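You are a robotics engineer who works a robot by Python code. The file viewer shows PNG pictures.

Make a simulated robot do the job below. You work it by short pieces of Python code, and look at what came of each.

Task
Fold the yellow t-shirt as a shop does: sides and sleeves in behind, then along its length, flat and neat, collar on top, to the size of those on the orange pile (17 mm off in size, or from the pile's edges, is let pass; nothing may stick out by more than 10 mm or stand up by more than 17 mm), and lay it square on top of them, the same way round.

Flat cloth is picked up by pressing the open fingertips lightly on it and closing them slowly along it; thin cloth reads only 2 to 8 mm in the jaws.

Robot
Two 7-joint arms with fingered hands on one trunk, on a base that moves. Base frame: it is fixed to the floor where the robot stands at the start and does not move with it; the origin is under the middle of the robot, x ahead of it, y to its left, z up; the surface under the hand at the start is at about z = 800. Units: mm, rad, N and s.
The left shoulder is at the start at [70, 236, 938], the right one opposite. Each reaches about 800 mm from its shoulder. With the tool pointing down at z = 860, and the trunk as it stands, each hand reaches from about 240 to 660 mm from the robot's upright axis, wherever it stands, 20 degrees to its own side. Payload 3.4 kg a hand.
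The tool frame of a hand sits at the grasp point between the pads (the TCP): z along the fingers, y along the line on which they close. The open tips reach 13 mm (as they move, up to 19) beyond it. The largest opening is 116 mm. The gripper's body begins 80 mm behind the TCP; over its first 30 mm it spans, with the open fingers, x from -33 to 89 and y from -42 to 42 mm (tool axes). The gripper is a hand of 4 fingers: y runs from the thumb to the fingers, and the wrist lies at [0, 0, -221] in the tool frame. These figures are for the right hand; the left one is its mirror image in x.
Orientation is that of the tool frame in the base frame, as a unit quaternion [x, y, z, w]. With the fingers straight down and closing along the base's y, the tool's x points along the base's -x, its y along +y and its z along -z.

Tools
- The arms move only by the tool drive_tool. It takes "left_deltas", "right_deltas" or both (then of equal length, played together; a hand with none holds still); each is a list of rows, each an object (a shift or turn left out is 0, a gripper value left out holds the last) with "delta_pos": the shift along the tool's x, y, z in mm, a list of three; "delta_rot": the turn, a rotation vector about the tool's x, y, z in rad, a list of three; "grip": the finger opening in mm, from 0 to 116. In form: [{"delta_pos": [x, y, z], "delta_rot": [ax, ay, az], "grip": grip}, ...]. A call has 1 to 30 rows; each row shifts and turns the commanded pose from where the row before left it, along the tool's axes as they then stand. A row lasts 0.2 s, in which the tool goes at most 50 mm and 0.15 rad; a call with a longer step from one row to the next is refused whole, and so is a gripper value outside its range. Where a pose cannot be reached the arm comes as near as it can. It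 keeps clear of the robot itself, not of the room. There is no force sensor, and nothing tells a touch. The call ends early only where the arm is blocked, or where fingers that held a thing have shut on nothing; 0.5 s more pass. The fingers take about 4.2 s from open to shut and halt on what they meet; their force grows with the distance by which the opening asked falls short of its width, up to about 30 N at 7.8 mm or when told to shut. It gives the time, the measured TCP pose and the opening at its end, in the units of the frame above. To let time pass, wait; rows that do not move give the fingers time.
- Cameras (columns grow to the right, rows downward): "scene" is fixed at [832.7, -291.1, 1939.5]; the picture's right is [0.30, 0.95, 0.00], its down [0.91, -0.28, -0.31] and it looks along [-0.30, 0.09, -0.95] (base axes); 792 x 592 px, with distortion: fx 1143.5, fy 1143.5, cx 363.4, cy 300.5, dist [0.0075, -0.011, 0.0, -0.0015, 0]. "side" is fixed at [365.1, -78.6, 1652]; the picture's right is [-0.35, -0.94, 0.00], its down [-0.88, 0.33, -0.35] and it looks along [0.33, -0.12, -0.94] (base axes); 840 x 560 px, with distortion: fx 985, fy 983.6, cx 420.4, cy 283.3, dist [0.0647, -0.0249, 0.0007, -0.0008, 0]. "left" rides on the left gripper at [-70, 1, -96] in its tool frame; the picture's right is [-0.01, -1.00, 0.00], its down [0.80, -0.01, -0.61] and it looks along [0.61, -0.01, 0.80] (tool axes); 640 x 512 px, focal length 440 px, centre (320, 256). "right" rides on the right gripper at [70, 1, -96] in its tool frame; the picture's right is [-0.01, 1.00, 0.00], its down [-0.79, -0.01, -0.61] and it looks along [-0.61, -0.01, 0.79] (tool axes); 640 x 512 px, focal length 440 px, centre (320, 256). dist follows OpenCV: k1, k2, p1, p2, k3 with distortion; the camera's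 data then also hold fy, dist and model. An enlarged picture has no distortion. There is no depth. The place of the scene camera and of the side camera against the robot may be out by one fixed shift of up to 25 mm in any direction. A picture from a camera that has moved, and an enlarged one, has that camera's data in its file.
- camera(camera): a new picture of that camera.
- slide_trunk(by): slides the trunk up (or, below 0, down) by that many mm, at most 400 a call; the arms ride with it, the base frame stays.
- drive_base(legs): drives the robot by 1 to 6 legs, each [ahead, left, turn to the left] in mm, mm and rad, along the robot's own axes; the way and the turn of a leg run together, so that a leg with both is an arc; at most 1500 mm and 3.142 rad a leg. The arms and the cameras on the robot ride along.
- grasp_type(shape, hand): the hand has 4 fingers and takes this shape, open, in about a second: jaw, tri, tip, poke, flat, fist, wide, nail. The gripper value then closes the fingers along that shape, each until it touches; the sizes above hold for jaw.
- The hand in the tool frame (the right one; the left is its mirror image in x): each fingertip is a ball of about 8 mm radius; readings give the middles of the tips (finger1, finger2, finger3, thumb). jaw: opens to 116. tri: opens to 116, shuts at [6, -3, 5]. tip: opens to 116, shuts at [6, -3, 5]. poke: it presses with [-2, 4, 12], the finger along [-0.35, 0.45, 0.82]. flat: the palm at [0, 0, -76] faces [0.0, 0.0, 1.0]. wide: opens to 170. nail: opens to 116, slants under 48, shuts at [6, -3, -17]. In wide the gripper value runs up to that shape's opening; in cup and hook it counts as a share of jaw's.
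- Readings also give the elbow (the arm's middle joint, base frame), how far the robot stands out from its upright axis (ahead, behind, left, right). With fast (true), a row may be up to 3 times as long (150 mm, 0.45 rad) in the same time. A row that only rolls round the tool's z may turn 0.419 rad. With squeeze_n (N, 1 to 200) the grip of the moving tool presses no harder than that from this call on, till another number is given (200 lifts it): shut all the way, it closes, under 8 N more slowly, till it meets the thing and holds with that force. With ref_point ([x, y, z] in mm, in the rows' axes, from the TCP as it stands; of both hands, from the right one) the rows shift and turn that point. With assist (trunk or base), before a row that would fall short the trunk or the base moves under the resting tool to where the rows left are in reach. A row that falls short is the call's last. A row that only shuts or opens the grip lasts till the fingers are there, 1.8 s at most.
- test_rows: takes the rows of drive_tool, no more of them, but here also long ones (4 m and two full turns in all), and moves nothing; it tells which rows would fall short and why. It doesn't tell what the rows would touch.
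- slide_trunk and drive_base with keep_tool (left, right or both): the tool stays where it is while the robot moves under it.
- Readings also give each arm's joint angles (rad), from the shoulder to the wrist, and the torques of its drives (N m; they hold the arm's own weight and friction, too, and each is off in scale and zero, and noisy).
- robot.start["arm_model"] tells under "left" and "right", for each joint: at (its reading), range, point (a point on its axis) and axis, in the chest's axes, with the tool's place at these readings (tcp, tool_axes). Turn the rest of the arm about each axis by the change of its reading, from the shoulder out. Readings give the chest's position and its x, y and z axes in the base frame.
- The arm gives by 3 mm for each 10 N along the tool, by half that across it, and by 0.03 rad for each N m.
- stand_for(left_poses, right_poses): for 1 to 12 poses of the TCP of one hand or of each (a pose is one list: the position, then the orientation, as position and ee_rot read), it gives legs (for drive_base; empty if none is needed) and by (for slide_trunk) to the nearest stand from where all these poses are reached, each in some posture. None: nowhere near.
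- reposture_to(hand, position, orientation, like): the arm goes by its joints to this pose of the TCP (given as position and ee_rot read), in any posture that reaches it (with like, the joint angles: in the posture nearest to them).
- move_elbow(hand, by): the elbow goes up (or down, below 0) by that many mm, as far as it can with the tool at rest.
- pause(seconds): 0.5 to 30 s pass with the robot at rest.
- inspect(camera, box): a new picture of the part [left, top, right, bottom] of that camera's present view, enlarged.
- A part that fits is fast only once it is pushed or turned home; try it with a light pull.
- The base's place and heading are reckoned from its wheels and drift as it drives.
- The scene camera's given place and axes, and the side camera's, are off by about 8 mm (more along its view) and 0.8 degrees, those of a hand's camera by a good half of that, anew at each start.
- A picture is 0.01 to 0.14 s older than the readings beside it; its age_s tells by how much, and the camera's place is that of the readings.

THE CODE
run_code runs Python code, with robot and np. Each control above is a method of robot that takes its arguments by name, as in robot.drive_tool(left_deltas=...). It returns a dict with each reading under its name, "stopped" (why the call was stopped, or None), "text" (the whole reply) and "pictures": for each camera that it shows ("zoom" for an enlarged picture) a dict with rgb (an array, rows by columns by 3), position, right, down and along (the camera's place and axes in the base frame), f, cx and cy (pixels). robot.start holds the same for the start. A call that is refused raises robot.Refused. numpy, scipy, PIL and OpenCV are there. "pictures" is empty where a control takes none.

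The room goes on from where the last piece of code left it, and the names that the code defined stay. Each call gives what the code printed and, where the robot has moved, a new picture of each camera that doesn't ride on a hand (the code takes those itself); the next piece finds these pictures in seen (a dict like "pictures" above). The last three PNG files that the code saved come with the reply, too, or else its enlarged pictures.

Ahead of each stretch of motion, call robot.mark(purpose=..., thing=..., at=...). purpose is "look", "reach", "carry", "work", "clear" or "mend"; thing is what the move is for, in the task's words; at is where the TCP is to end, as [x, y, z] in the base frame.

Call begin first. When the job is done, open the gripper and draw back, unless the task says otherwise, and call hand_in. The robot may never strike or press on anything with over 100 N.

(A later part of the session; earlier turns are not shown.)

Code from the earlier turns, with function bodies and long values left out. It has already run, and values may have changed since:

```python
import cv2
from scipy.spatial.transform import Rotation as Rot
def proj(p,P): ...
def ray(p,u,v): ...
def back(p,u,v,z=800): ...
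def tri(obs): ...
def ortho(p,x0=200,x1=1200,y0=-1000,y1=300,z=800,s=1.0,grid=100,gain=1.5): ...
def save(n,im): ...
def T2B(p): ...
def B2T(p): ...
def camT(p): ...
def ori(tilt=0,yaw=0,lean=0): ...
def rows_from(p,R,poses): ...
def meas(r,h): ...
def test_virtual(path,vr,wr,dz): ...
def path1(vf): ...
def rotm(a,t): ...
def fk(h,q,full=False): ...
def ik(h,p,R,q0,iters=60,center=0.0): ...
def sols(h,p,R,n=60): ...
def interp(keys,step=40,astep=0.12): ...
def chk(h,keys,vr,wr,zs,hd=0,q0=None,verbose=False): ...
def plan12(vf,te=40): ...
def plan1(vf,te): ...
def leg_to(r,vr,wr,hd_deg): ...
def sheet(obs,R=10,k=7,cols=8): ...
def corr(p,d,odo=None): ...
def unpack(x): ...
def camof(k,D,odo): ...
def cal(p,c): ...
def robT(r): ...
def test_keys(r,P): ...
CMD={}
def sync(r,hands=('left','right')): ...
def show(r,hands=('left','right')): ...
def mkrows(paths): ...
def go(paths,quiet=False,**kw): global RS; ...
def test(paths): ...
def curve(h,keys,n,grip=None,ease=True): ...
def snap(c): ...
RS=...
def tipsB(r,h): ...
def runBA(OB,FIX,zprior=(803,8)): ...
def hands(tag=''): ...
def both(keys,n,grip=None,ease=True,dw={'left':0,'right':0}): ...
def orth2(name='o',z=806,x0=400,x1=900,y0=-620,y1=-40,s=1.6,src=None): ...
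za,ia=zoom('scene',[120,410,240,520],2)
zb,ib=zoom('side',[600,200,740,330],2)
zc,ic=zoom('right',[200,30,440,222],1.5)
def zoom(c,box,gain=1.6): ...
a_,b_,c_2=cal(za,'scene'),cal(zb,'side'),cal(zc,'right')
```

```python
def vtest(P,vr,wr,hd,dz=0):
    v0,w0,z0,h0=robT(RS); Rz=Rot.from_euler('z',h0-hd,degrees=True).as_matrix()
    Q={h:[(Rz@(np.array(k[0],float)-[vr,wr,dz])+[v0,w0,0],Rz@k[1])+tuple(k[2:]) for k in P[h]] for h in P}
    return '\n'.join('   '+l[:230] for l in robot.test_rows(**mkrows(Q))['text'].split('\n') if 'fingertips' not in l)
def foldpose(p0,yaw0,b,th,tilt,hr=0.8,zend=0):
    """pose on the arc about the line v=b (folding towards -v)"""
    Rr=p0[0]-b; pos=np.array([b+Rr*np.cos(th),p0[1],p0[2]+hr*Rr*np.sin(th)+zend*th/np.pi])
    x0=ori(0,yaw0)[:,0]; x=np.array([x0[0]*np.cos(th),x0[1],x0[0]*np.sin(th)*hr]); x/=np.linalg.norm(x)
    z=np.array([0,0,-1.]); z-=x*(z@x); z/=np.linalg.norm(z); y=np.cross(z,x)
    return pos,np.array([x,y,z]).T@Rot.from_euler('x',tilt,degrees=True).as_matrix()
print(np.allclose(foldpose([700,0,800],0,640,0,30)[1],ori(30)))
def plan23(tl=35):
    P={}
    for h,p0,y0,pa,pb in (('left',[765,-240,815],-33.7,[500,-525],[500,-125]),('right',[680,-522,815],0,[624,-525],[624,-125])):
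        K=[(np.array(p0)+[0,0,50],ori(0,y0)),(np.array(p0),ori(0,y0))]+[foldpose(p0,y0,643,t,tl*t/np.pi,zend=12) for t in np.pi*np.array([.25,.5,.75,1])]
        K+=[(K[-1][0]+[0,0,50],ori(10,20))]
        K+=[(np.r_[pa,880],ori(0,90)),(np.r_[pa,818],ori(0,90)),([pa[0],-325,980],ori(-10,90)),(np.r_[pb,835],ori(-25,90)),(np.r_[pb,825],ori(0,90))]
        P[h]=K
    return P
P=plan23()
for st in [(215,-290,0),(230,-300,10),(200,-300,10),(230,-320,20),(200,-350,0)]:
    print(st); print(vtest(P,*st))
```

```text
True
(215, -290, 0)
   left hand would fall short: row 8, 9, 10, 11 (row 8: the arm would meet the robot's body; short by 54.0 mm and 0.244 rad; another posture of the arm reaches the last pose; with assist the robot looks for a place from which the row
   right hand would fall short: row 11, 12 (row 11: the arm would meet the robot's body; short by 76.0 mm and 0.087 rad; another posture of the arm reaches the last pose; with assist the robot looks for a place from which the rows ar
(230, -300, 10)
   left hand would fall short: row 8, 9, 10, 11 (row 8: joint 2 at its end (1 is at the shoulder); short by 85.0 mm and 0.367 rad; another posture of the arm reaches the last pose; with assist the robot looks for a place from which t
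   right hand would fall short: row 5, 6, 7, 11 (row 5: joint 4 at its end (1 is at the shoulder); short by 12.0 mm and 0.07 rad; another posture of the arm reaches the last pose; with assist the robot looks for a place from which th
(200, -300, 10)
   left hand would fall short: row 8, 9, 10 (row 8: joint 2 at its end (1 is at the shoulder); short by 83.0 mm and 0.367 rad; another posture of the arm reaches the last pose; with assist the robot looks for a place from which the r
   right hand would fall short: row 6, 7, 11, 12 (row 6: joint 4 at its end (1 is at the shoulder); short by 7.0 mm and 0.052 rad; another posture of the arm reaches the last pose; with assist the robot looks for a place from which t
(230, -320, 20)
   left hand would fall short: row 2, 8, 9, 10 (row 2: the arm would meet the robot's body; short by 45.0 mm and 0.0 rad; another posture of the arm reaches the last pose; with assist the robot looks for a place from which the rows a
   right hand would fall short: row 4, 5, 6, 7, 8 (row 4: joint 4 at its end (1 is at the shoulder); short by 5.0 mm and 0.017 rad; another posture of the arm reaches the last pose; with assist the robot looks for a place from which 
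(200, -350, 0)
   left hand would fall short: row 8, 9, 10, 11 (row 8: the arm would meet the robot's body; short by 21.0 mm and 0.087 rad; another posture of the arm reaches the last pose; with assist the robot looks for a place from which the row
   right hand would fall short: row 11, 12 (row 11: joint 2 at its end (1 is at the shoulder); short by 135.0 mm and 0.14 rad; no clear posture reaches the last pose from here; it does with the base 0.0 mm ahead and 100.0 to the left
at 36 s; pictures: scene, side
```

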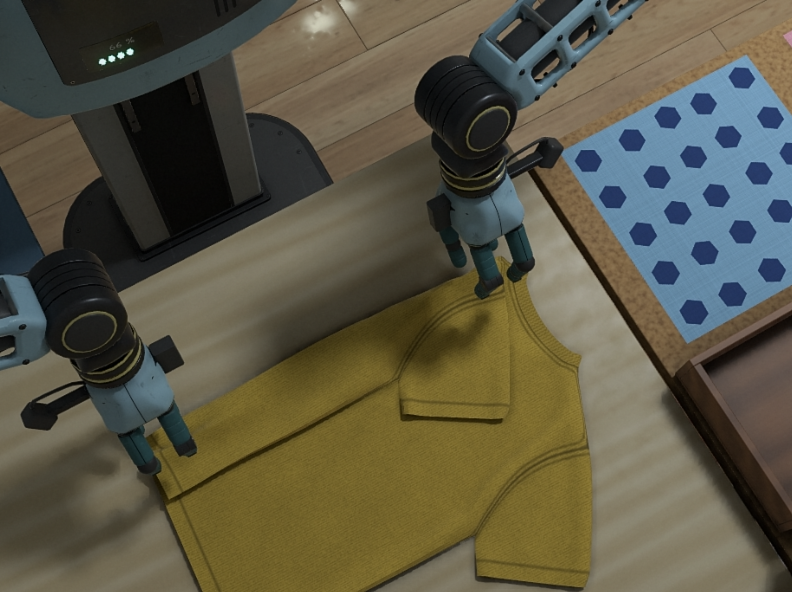

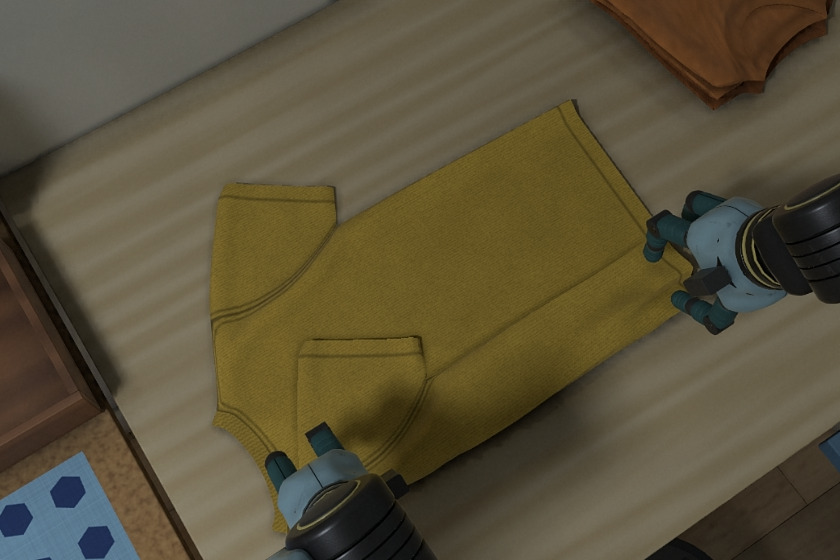

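```python
def plan23(tl=35):
    P={}
    for h,p0,y0,pa in (('left',[765,-240,815],-33.7,[500,-522]),('right',[680,-522,815],0,[624,-522])):
        K=[(np.array(p0)+[0,0,50],ori(0,y0)),(np.array(p0),ori(0,y0))]+[foldpose(p0,y0,643,t,tl*t/np.pi,zend=12) for t in np.pi*np.array([.25,.5,.75,1])]
        K+=[(K[-1][0]+[0,0,50],ori(10,20))]
        K+=[(np.r_[pa,870],ori(0,90)),(np.r_[pa,818],ori(0,90)),([pa[0],-420,940],ori(-10,90))]
        P[h]=K
    return P
P=plan23()
for st in [(185,-350,0),(180,-365,0),(170,-350,-8),(160,-350,-14),(170,-360,-5),(180,-350,-5,-50),(180,-350,-5,50)]:
    print(st); print(vtest(P,*st))
```

```text
(185, -350, 0)
   left hand would fall short: row 8, 9, 10 (row 8: the arm would meet the robot's body; short by 12.0 mm and 0.052 rad; another posture of the arm reaches the last pose; with assist the robot looks for a place from which the rows ar
(180, -365, 0)
   left hand would fall short: row 10 (row 10: joint 6, 7 at its end (1 is at the shoulder); short by 51.0 mm and 0.035 rad; another posture of the arm reaches the last pose; with assist the robot looks for a place from which the row
(170, -350, -8)
   left hand would fall short: row 10 (row 10: joint 6, 7 at its end (1 is at the shoulder); short by 88.0 mm and 0.087 rad; another posture of the arm reaches the last pose; with assist the robot looks for a place from which the row
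(160, -350, -14)
   left hand would fall short: row 8, 10 (row 8: joint 6, 7 at its end (1 is at the shoulder); short by 26.0 mm and 0.122 rad; another posture of the arm reaches the last pose; with assist the robot looks for a place from which the r
(170, -360, -5)
   left hand would fall short: row 10 (row 10: joint 6, 7 at its end (1 is at the shoulder); short by 71.0 mm and 0.07 rad; another posture of the arm reaches the last pose; with assist the robot looks for a place from which the rows
(180, -350, -5, -50)
   left hand would fall short: row 8, 9, 10 (row 8: the arm would meet the robot's body; short by 23.0 mm and 0.105 rad; another posture of the arm reaches the last pose; with assist the robot looks for a place from which the rows ar
(180, -350, -5, 50)
   every row is in reach
at 36 s; pictures: scene, side
```

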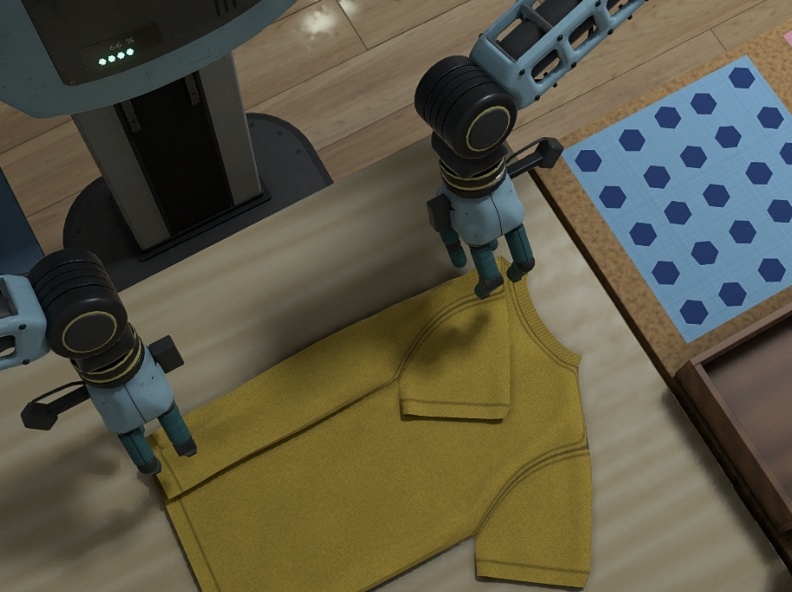

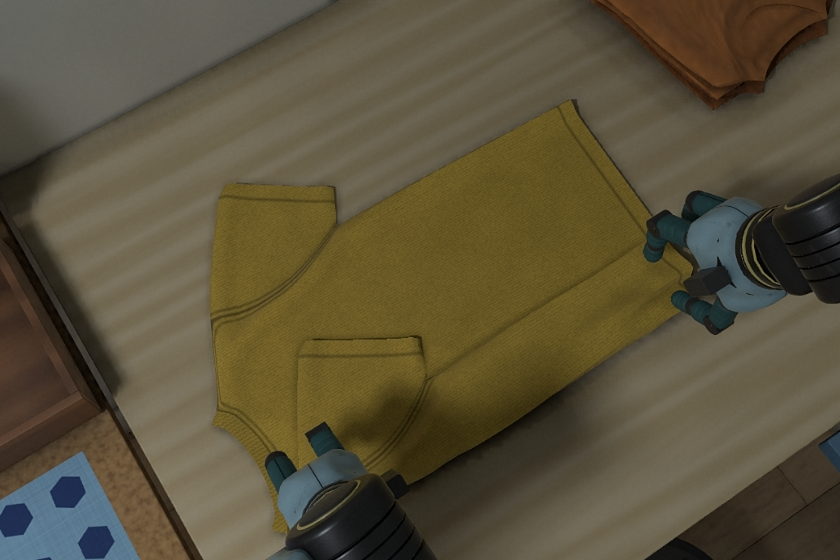

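```python
robot.mark(purpose='reach',thing='yellow t-shirt, far sleeve cuff and far hem corner',at=T2B([772,-242,830]).tolist())
RS=robot.drive_base(legs=[leg_to(RS,182,-365,0)]); print(RS['stopped'],robT(RS)); sync(RS)
B={'left':np.array([772.1,-242.3,0]),'right':np.array([691.5,-527,0])}; YB={'left':-33.6,'right':-1}
paths={h:curve(h,[(0.25*CMD[h][0]*[1,1,0]+0.75*B[h]+[0,0,868],ori(4,YB[h]*0.8)),(B[h]+[0,0,832],ori(0,YB[h]))],9,22) for h in B}
t=test(paths); print(t)
if 'every row' in t: go(paths)
P3=hands()
def orthH(P,cen,z=804,half=70,s=4,name='oh'):
    ims=[]
    for h in ('left','right'):
        v,w=cen[h][:2]; v=round(v/10)*10; w=round(w/10)*10
        im=ortho(P[h],x0=v-half,x1=v+half,y0=w-half,y1=w+half,z=z,s=s,grid=20)
        for X in tipsB(RS,h):
            X=B2T(X); cv2.circle(im,(int((w+half-X[1])*s),int((v+half-X[0])*s)),int(3*s),(255,0,0),1)
        ims.append(im)
    save(name,np.hstack(ims))
orthH(P3,B)
```

```text
None (np.float64(183.18517838418538), np.float64(-368.58465841696966), 1167.4, np.float64(0.018592595312697795))
every row is in reach
left t 40.3 pos [ 773.7 -242.8  831.2] err [ 1.6 -0.5 -0.8] rot [-0.001  0.002  0.002] gap 22.2
    tips [[-18.6, 18.8, 4.3], [19.1, 18.8, 4.3], [19.2, -18.8, 4.0], [-17.9, -19.2, 5.1]] q [1.49, 0.26, -1.86, 0.92, -1.44, 1.28, 0.07] tq [16.17, -0.79, 4.43, -1.01, -0.18, 0.07, -0.01]
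right t 40.3 pos [ 692.6 -527.6  830.8] err [ 1.1 -0.6 -1.2] rot [-0.003  0.     0.003] gap 21.0
    tips [[19.3, 19.5, 4.7], [-18.9, 18.9, 5.0], [-18.7, -18.8, 5.3], [19.6, -18.9, 4.6]] q [1.58, 0.6, -1.94, 1.52, -1.55, 1.21, 0.93] tq [12.54, -0.59, 6.09, -0.53, -0.07, -0.02, 0.08]
at 40 s; pictures: scene, side, hands.png, oh.png
```

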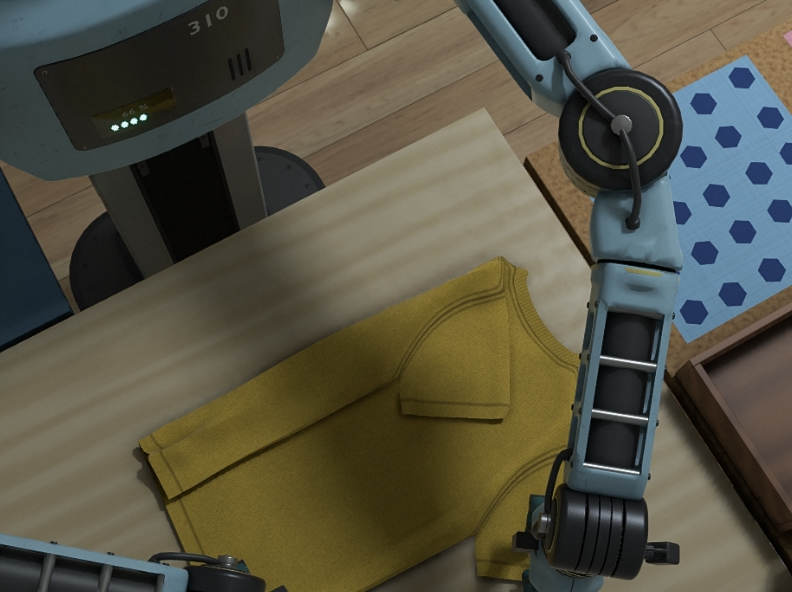

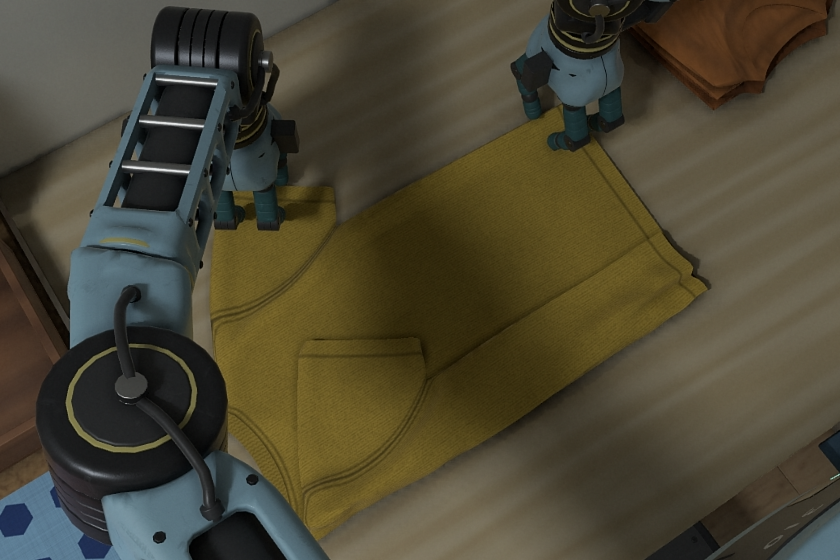

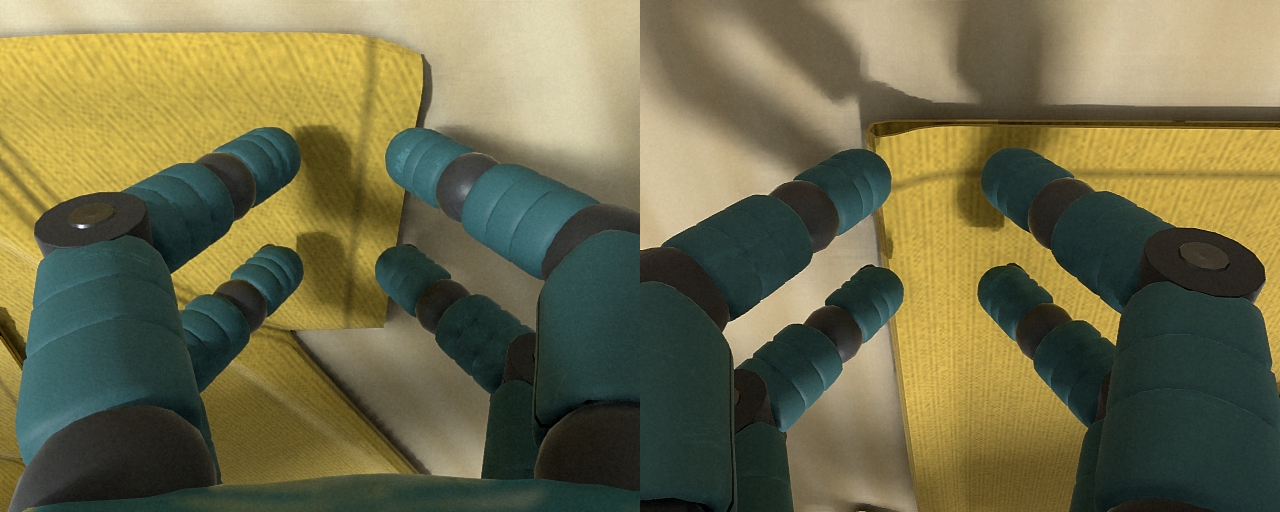

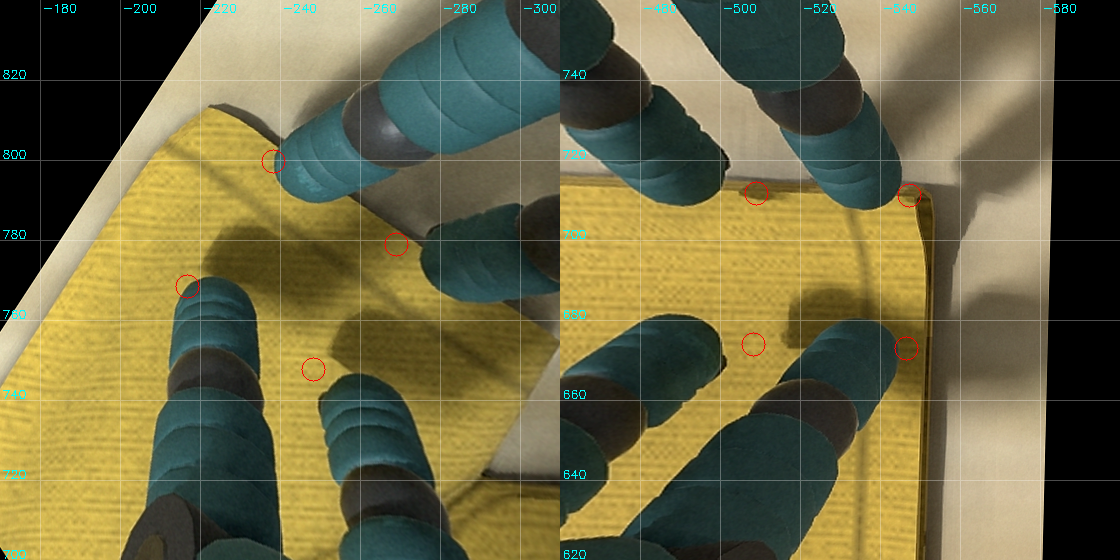

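```python
def nrm(yaw): return np.array([np.cos(np.radians(yaw)),np.sin(np.radians(yaw)),0])
B['left']=B['left']-2.5*nrm(YB['left']); B['right']=B['right']+[-2.5,6.5,0]
robot.mark(purpose='work',thing='yellow t-shirt, pinch the far cuff and hem corner',at=T2B([760,-235,815]).tolist())
paths={}
for h in B:
    R=ori(0,YB[h]); n=nrm(YB[h])
    paths[h]=[(B[h]+[0,0,z],R) for z in (826,819,815,813.3,813.3)]+[(B[h]-n*d+[0,0,813.3],R,0) for d in (2.5,5,7.5,10)]+[(B[h]-n*10+[0,0,813.3],R,0)]*3
go(paths)
P3=hands()
```

```text
left t 43.0 pos [ 763.1 -236.1  815.8] err [ 1.4 -0.7  2.5] rot [-0.001 -0.003  0.002] gap 0.0
    tips [[-18.7, 7.5, 5.2], [19.8, 7.0, 5.0], [18.9, -7.4, 4.3], [-18.1, -7.0, 5.2]] q [1.47, 0.3, -1.88, 0.98, -1.46, 1.24, 0.1] tq [11.96, -0.71, 2.6, -0.14, -0.2, 0.3, 0.0]
right t 43.0 pos [ 681.4 -520.2  816. ] err [2.4 0.1 2.7] rot [ 0.002 -0.003  0.003] gap 0.0
    tips [[19.3, 10.0, 5.3], [-19.2, 9.7, 4.9], [-18.3, -5.8, 5.2], [19.4, -5.7, 5.4]] q [1.55, 0.59, -1.95, 1.54, -1.58, 1.18, 0.97] tq [8.86, 0.26, 3.54, -0.46, -0.23, 0.1, 0.08]
at 43 s; pictures: scene, side, hands.png
```

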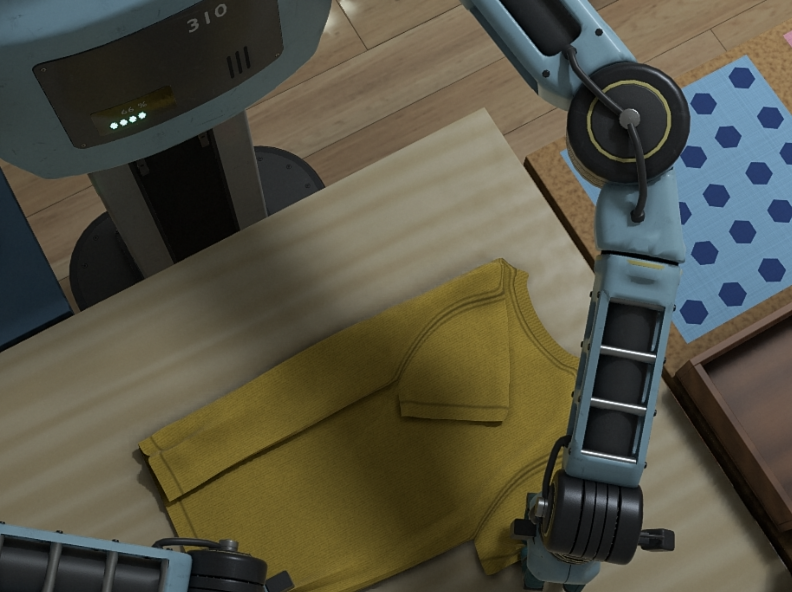

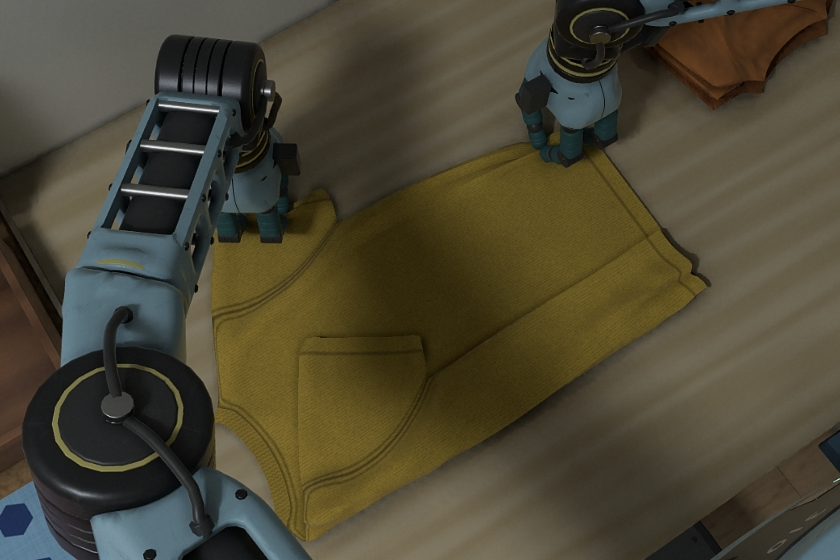

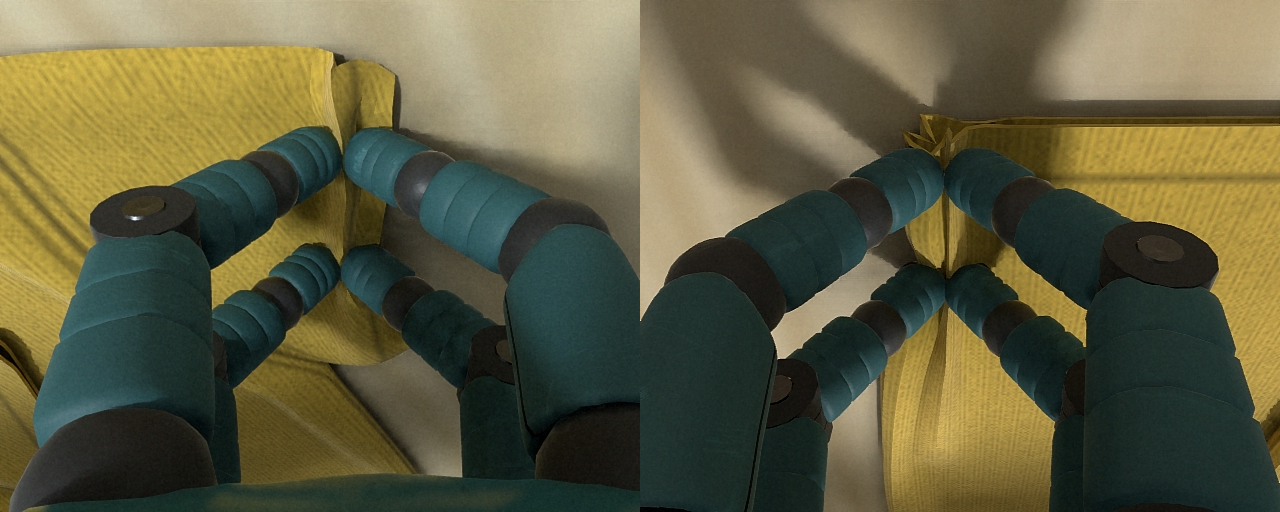

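```python
PB={h:np.r_[CMD[h][0][:2],816.] for h in B}
robot.mark(purpose='work',thing='yellow t-shirt, fold the second side and sleeve in',at=T2B([525,-235,830]).tolist())
bb=644
paths={h:[foldpose(PB[h],YB[h],bb,np.radians(a),35*a/180,hr=0.85,zend=12) for a in (3,9,17,26,35)] for h in B}
go(paths)
P3=hands()
```

```text
left t 44.6 pos [ 741.3 -235.4  874.9] err [ 0.9 -0.  -0.8] rot [-0.005  0.001  0.003] gap 0.0
    tips [[-18.7, 7.5, 5.2], [19.8, 7.0, 5.0], [18.9, -7.4, 4.3], [-18.1, -7.0, 5.2]] q [1.69, 0.41, -1.99, 1.48, -1.73, 1.26, 0.61] tq [15.01, -0.72, 6.12, -1.67, -0.44, 0.2, -0.01]
right t 44.6 pos [ 674.6 -519.9  835.4] err [1.9 0.4 0. ] rot [ 0.003  0.004 -0.002] gap 0.0
    tips [[19.3, 10.0, 5.3], [-19.2, 9.7, 4.9], [-18.3, -5.8, 5.2], [19.4, -5.7, 5.4]] q [1.61, 0.68, -1.97, 1.74, -1.71, 1.14, 1.11] tq [10.92, -0.65, 6.16, -0.61, -0.09, -0.05, 0.03]
at 45 s; pictures: scene, side, hands.png
```

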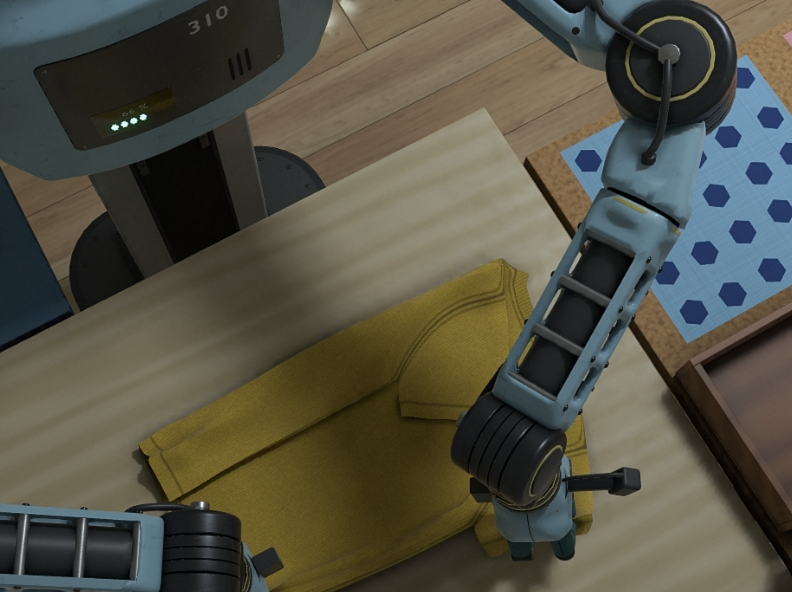

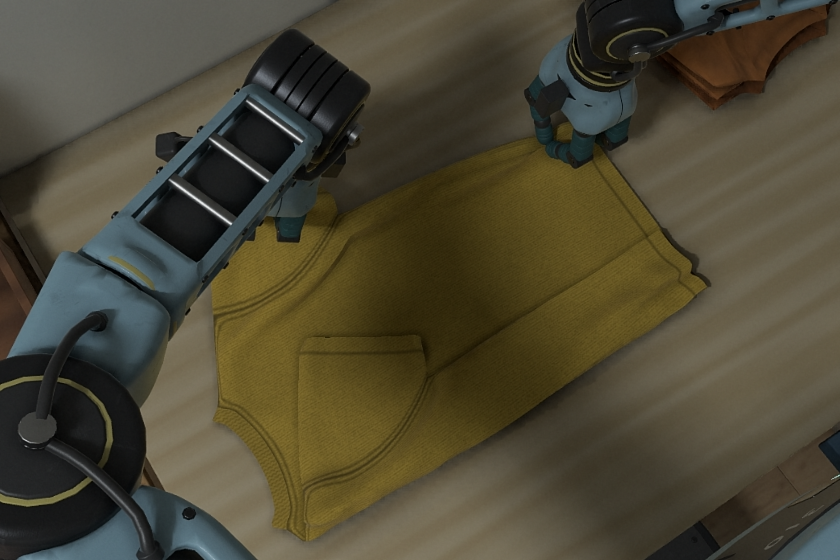

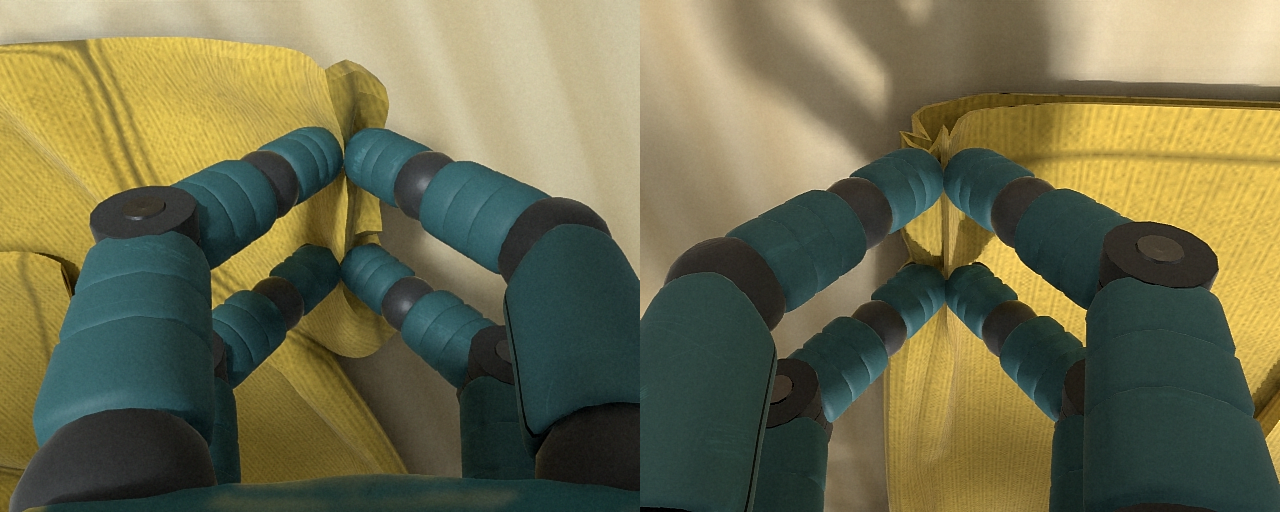

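```python
paths={h:[foldpose(PB[h],YB[h],bb,np.radians(a),35*a/180,hr={'left':0.85,'right':1.0}[h],zend={'left':12,'right':18}[h]) for a in np.arange(44,144,9)] for h in B}
t=test(paths); print(t)
if 'every row' in t: go(paths)
P3=hands()
```

```text
every row is in reach
left t 49.8 pos [ 551.4 -235.5  885. ] err [ 1.4 -0.1 -0.7] rot [-0.002  0.004  0.   ] gap 0.0
    tips [[-18.7, 7.5, 5.2], [19.0, 6.7, 3.6], [18.9, -7.4, 4.3], [-17.0, -7.9, 4.7]] q [1.77, 0.35, -2.05, 2.16, -1.84, 1.65, 2.24] tq [11.14, 0.37, 4.82, -0.12, -0.33, 0.48, 0.0]
right t 49.8 pos [ 617.9 -521.2  851.2] err [ 1.8 -0.9 -0.2] rot [ 0.002  0.002 -0.001] gap 0.0
    tips [[18.5, 8.5, 4.4], [-19.5, 7.8, 4.9], [-18.3, -5.8, 5.2], [19.4, -5.7, 5.4]] q [1.66, 0.87, -2.1, 2.27, -2.37, 1.15, 1.63] tq [8.69, -0.71, 5.28, 0.55, -0.48, -0.03, 0.07]
at 50 s; pictures: scene, side, hands.png
```

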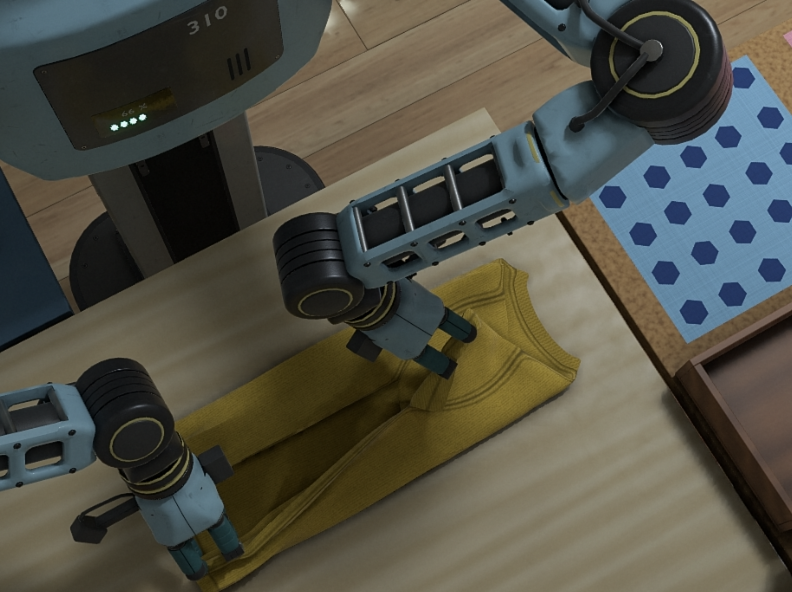

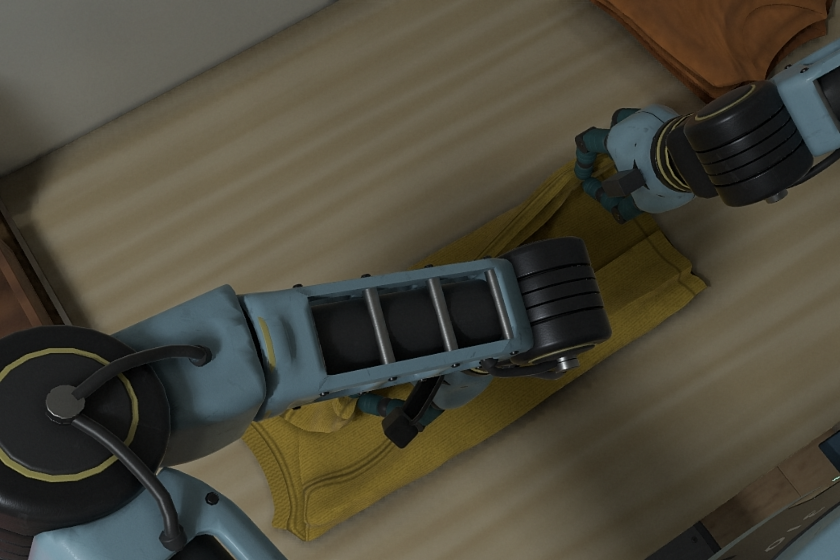

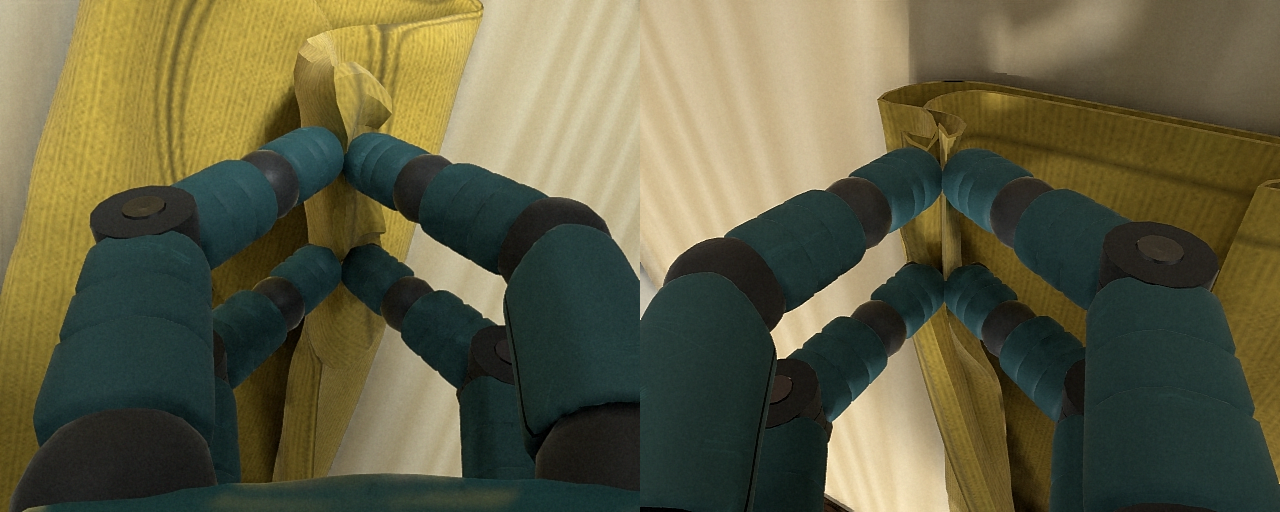

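```python
orth2(x0=420,x1=760,s=1.8)
save('z1',np.hstack([zoom('left',[240,0,490,200],1.3)[1],zoom('right',[200,50,400,210],1.3)[1]]))
```

```text
at 50 s; pictures: o_side.png, o_scene.png, z1.png
```

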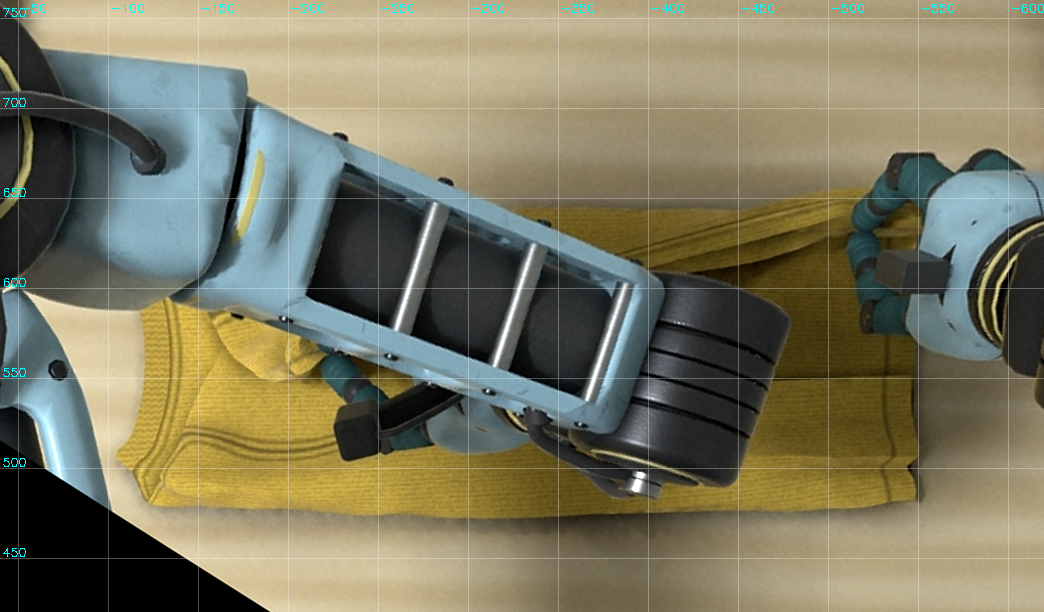

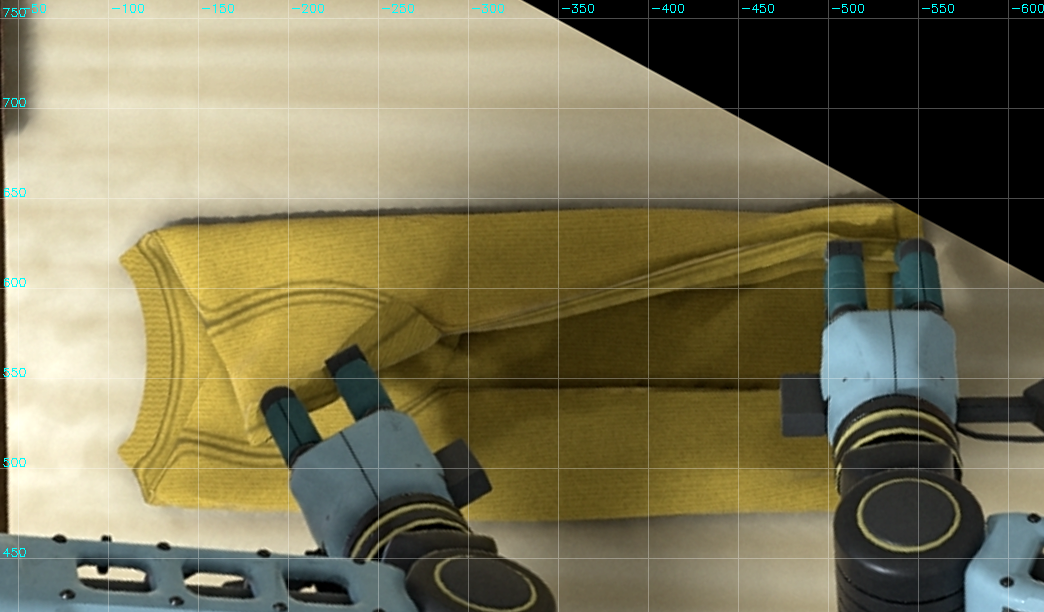

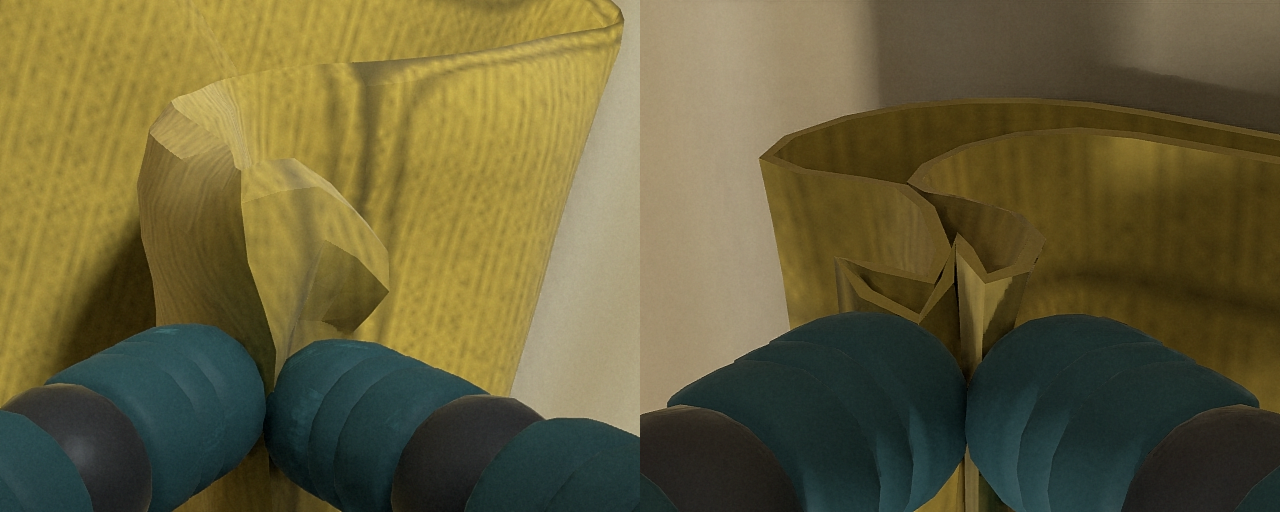

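```python
robot.mark(purpose='work',thing='yellow t-shirt, lay the second sleeve on the back',at=T2B([548,-232,835]).tolist())
def FR(h,a,tilt): return foldpose(PB[h],YB[h],bb,np.radians(a),tilt,hr=0.85)[1]
paths={'left':curve('left',[([606,-235,884],FR('left',135,27))],5)}
CM0=dict(CMD); CMD['left']=paths['left'][-1][:2]
paths['left']+=curve('left',[([580,-233,856],FR('left',155,32)),([552,-232,833],FR('left',178,35))],8)
CMD.update(CM0)
paths['right']=curve('right',[([614,-520.3,843],ori(38,0.5))],13)
t=test(paths); print(t)
if 'every row' in t: go(paths)
P3=hands(); orth2(x0=420,x1=760,s=1.8)
```

```text
every row is in reach
left t 52.7 pos [ 553.  -231.8  832.7] err [ 1.   0.2 -0.3] rot [0.003 0.003 0.   ] gap 0.0
    tips [[-18.7, 7.5, 5.2], [19.0, 6.7, 3.6], [18.9, -7.4, 4.3], [-17.0, -7.9, 4.7]] q [1.66, 0.36, -2.21, 2.24, -2.23, 1.58, 2.61] tq [9.66, -0.27, 4.36, 0.97, -0.45, 0.6, 0.07]
right t 52.7 pos [ 615.7 -520.7  842.8] err [ 1.7 -0.4 -0.2] rot [-0.002  0.005  0.001] gap 0.0
    tips [[19.4, 8.9, 4.3], [-19.5, 7.8, 4.9], [-18.3, -5.8, 5.2], [19.4, -5.7, 5.4]] q [1.59, 0.85, -2.17, 2.33, -2.7, 1.23, 1.83] tq [7.89, -0.76, 5.08, 0.76, -0.68, 0.04, 0.09]
at 53 s; pictures: scene, side, hands.png, o_side.png, o_scene.png
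```

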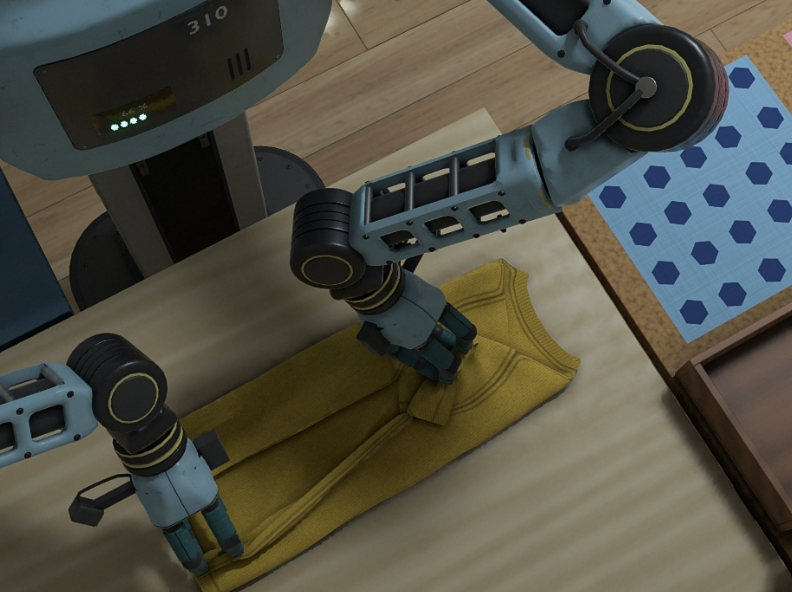

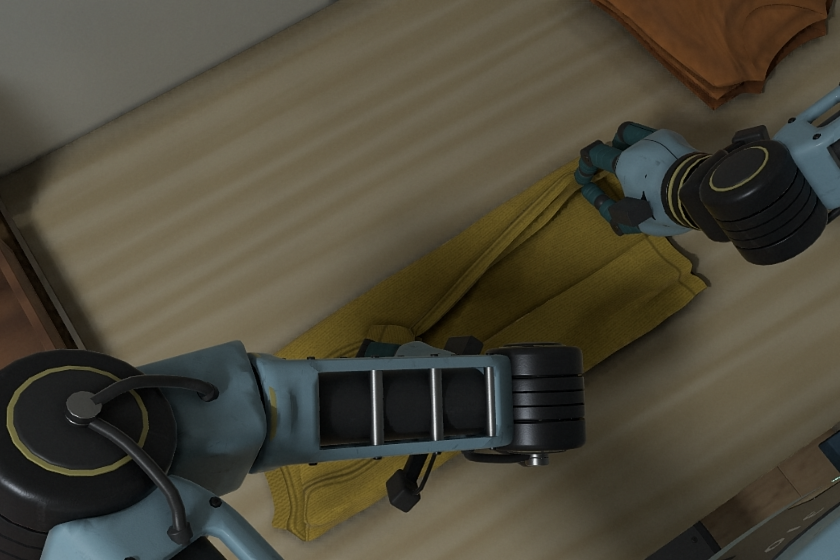

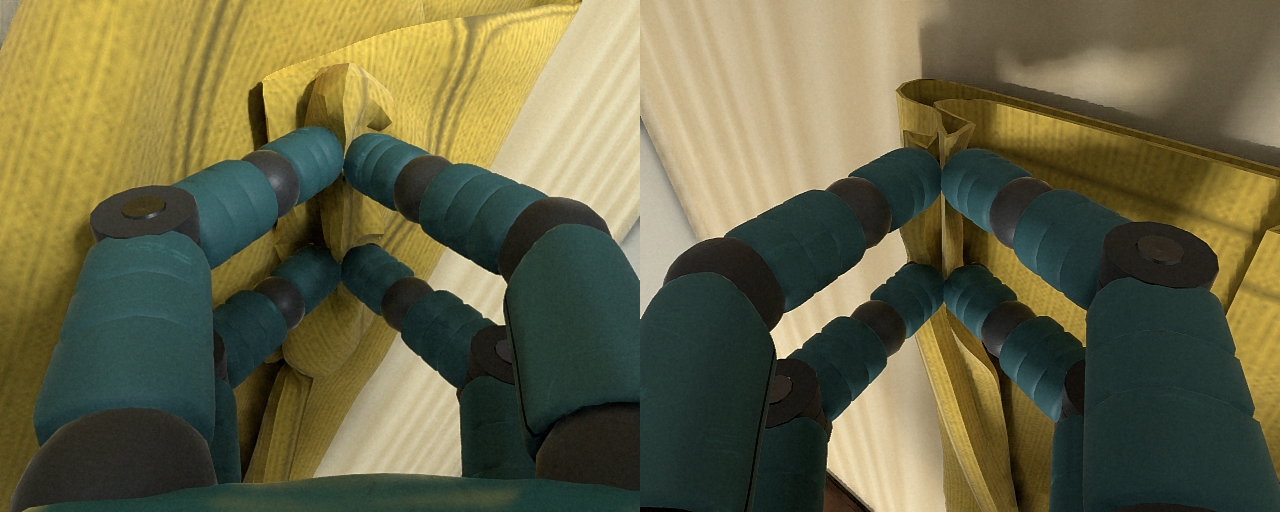

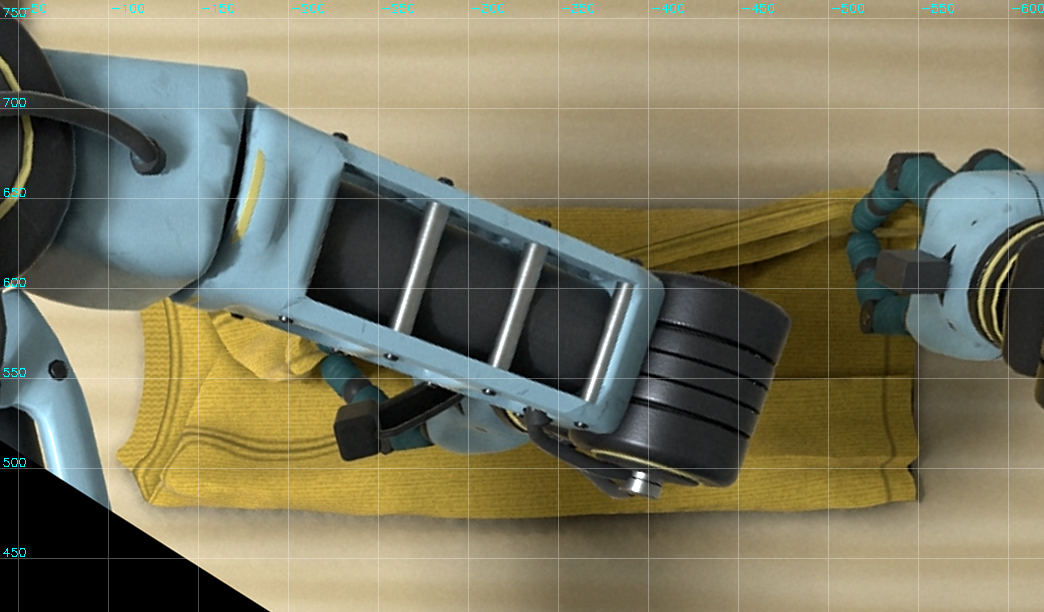

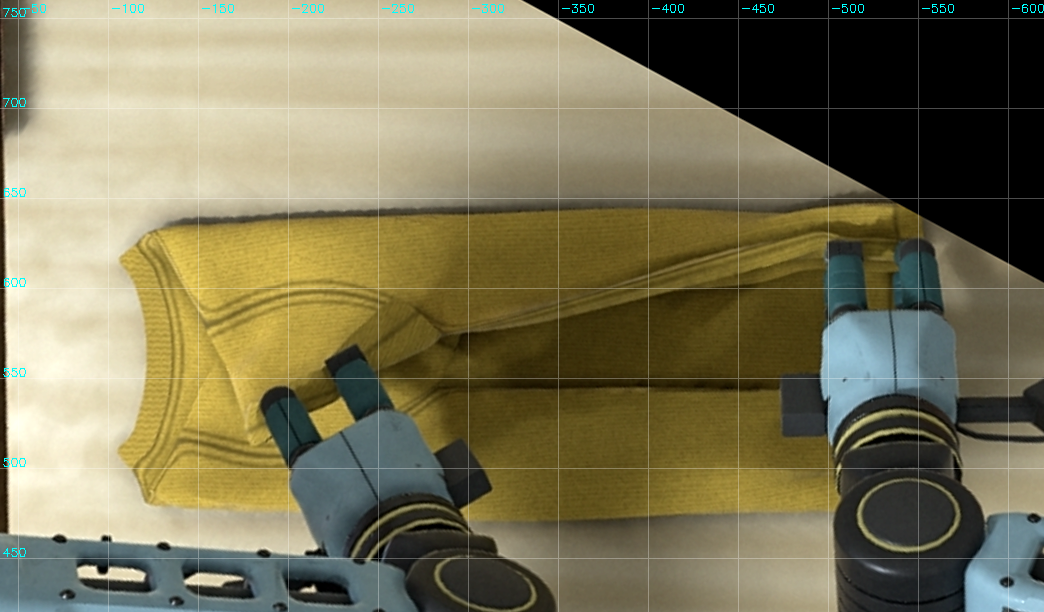

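```python
def orthZ(c,x0,x1,y0,y1,z=808,s=2.0,grid=50,gain=1.7):
    p=cal(robot.camera(camera=c)['pictures'][c],c)
    uv=proj(p,np.array([[x,y,z] for x in (x0,x1) for y in (y0,y1)],float)); H,W=p['rgb'].shape[:2]
    box=[int(max(0,uv[:,0].min())),int(max(0,uv[:,1].min())),int(min(W,uv[:,0].max())),int(min(H,uv[:,1].max()))]
    zz,_=zoom(c,box)
    return ortho(zz,x0=x0,x1=x1,y0=y0,y1=y1,z=z,s=s,grid=grid,gain=gain)
def orth2(x0=440,x1=700,y0=-590,y1=-70,z=808,s=2.0):
    save('o2',np.vstack([orthZ(c,x0,x1,y0,y1,z,s) for c in ('scene','side')]))
orth2()
save('z1',zoom('scene',[360,290,540,450],1.7)[1])
```

```text
at 53 s; pictures: o2.png, z1.png
```

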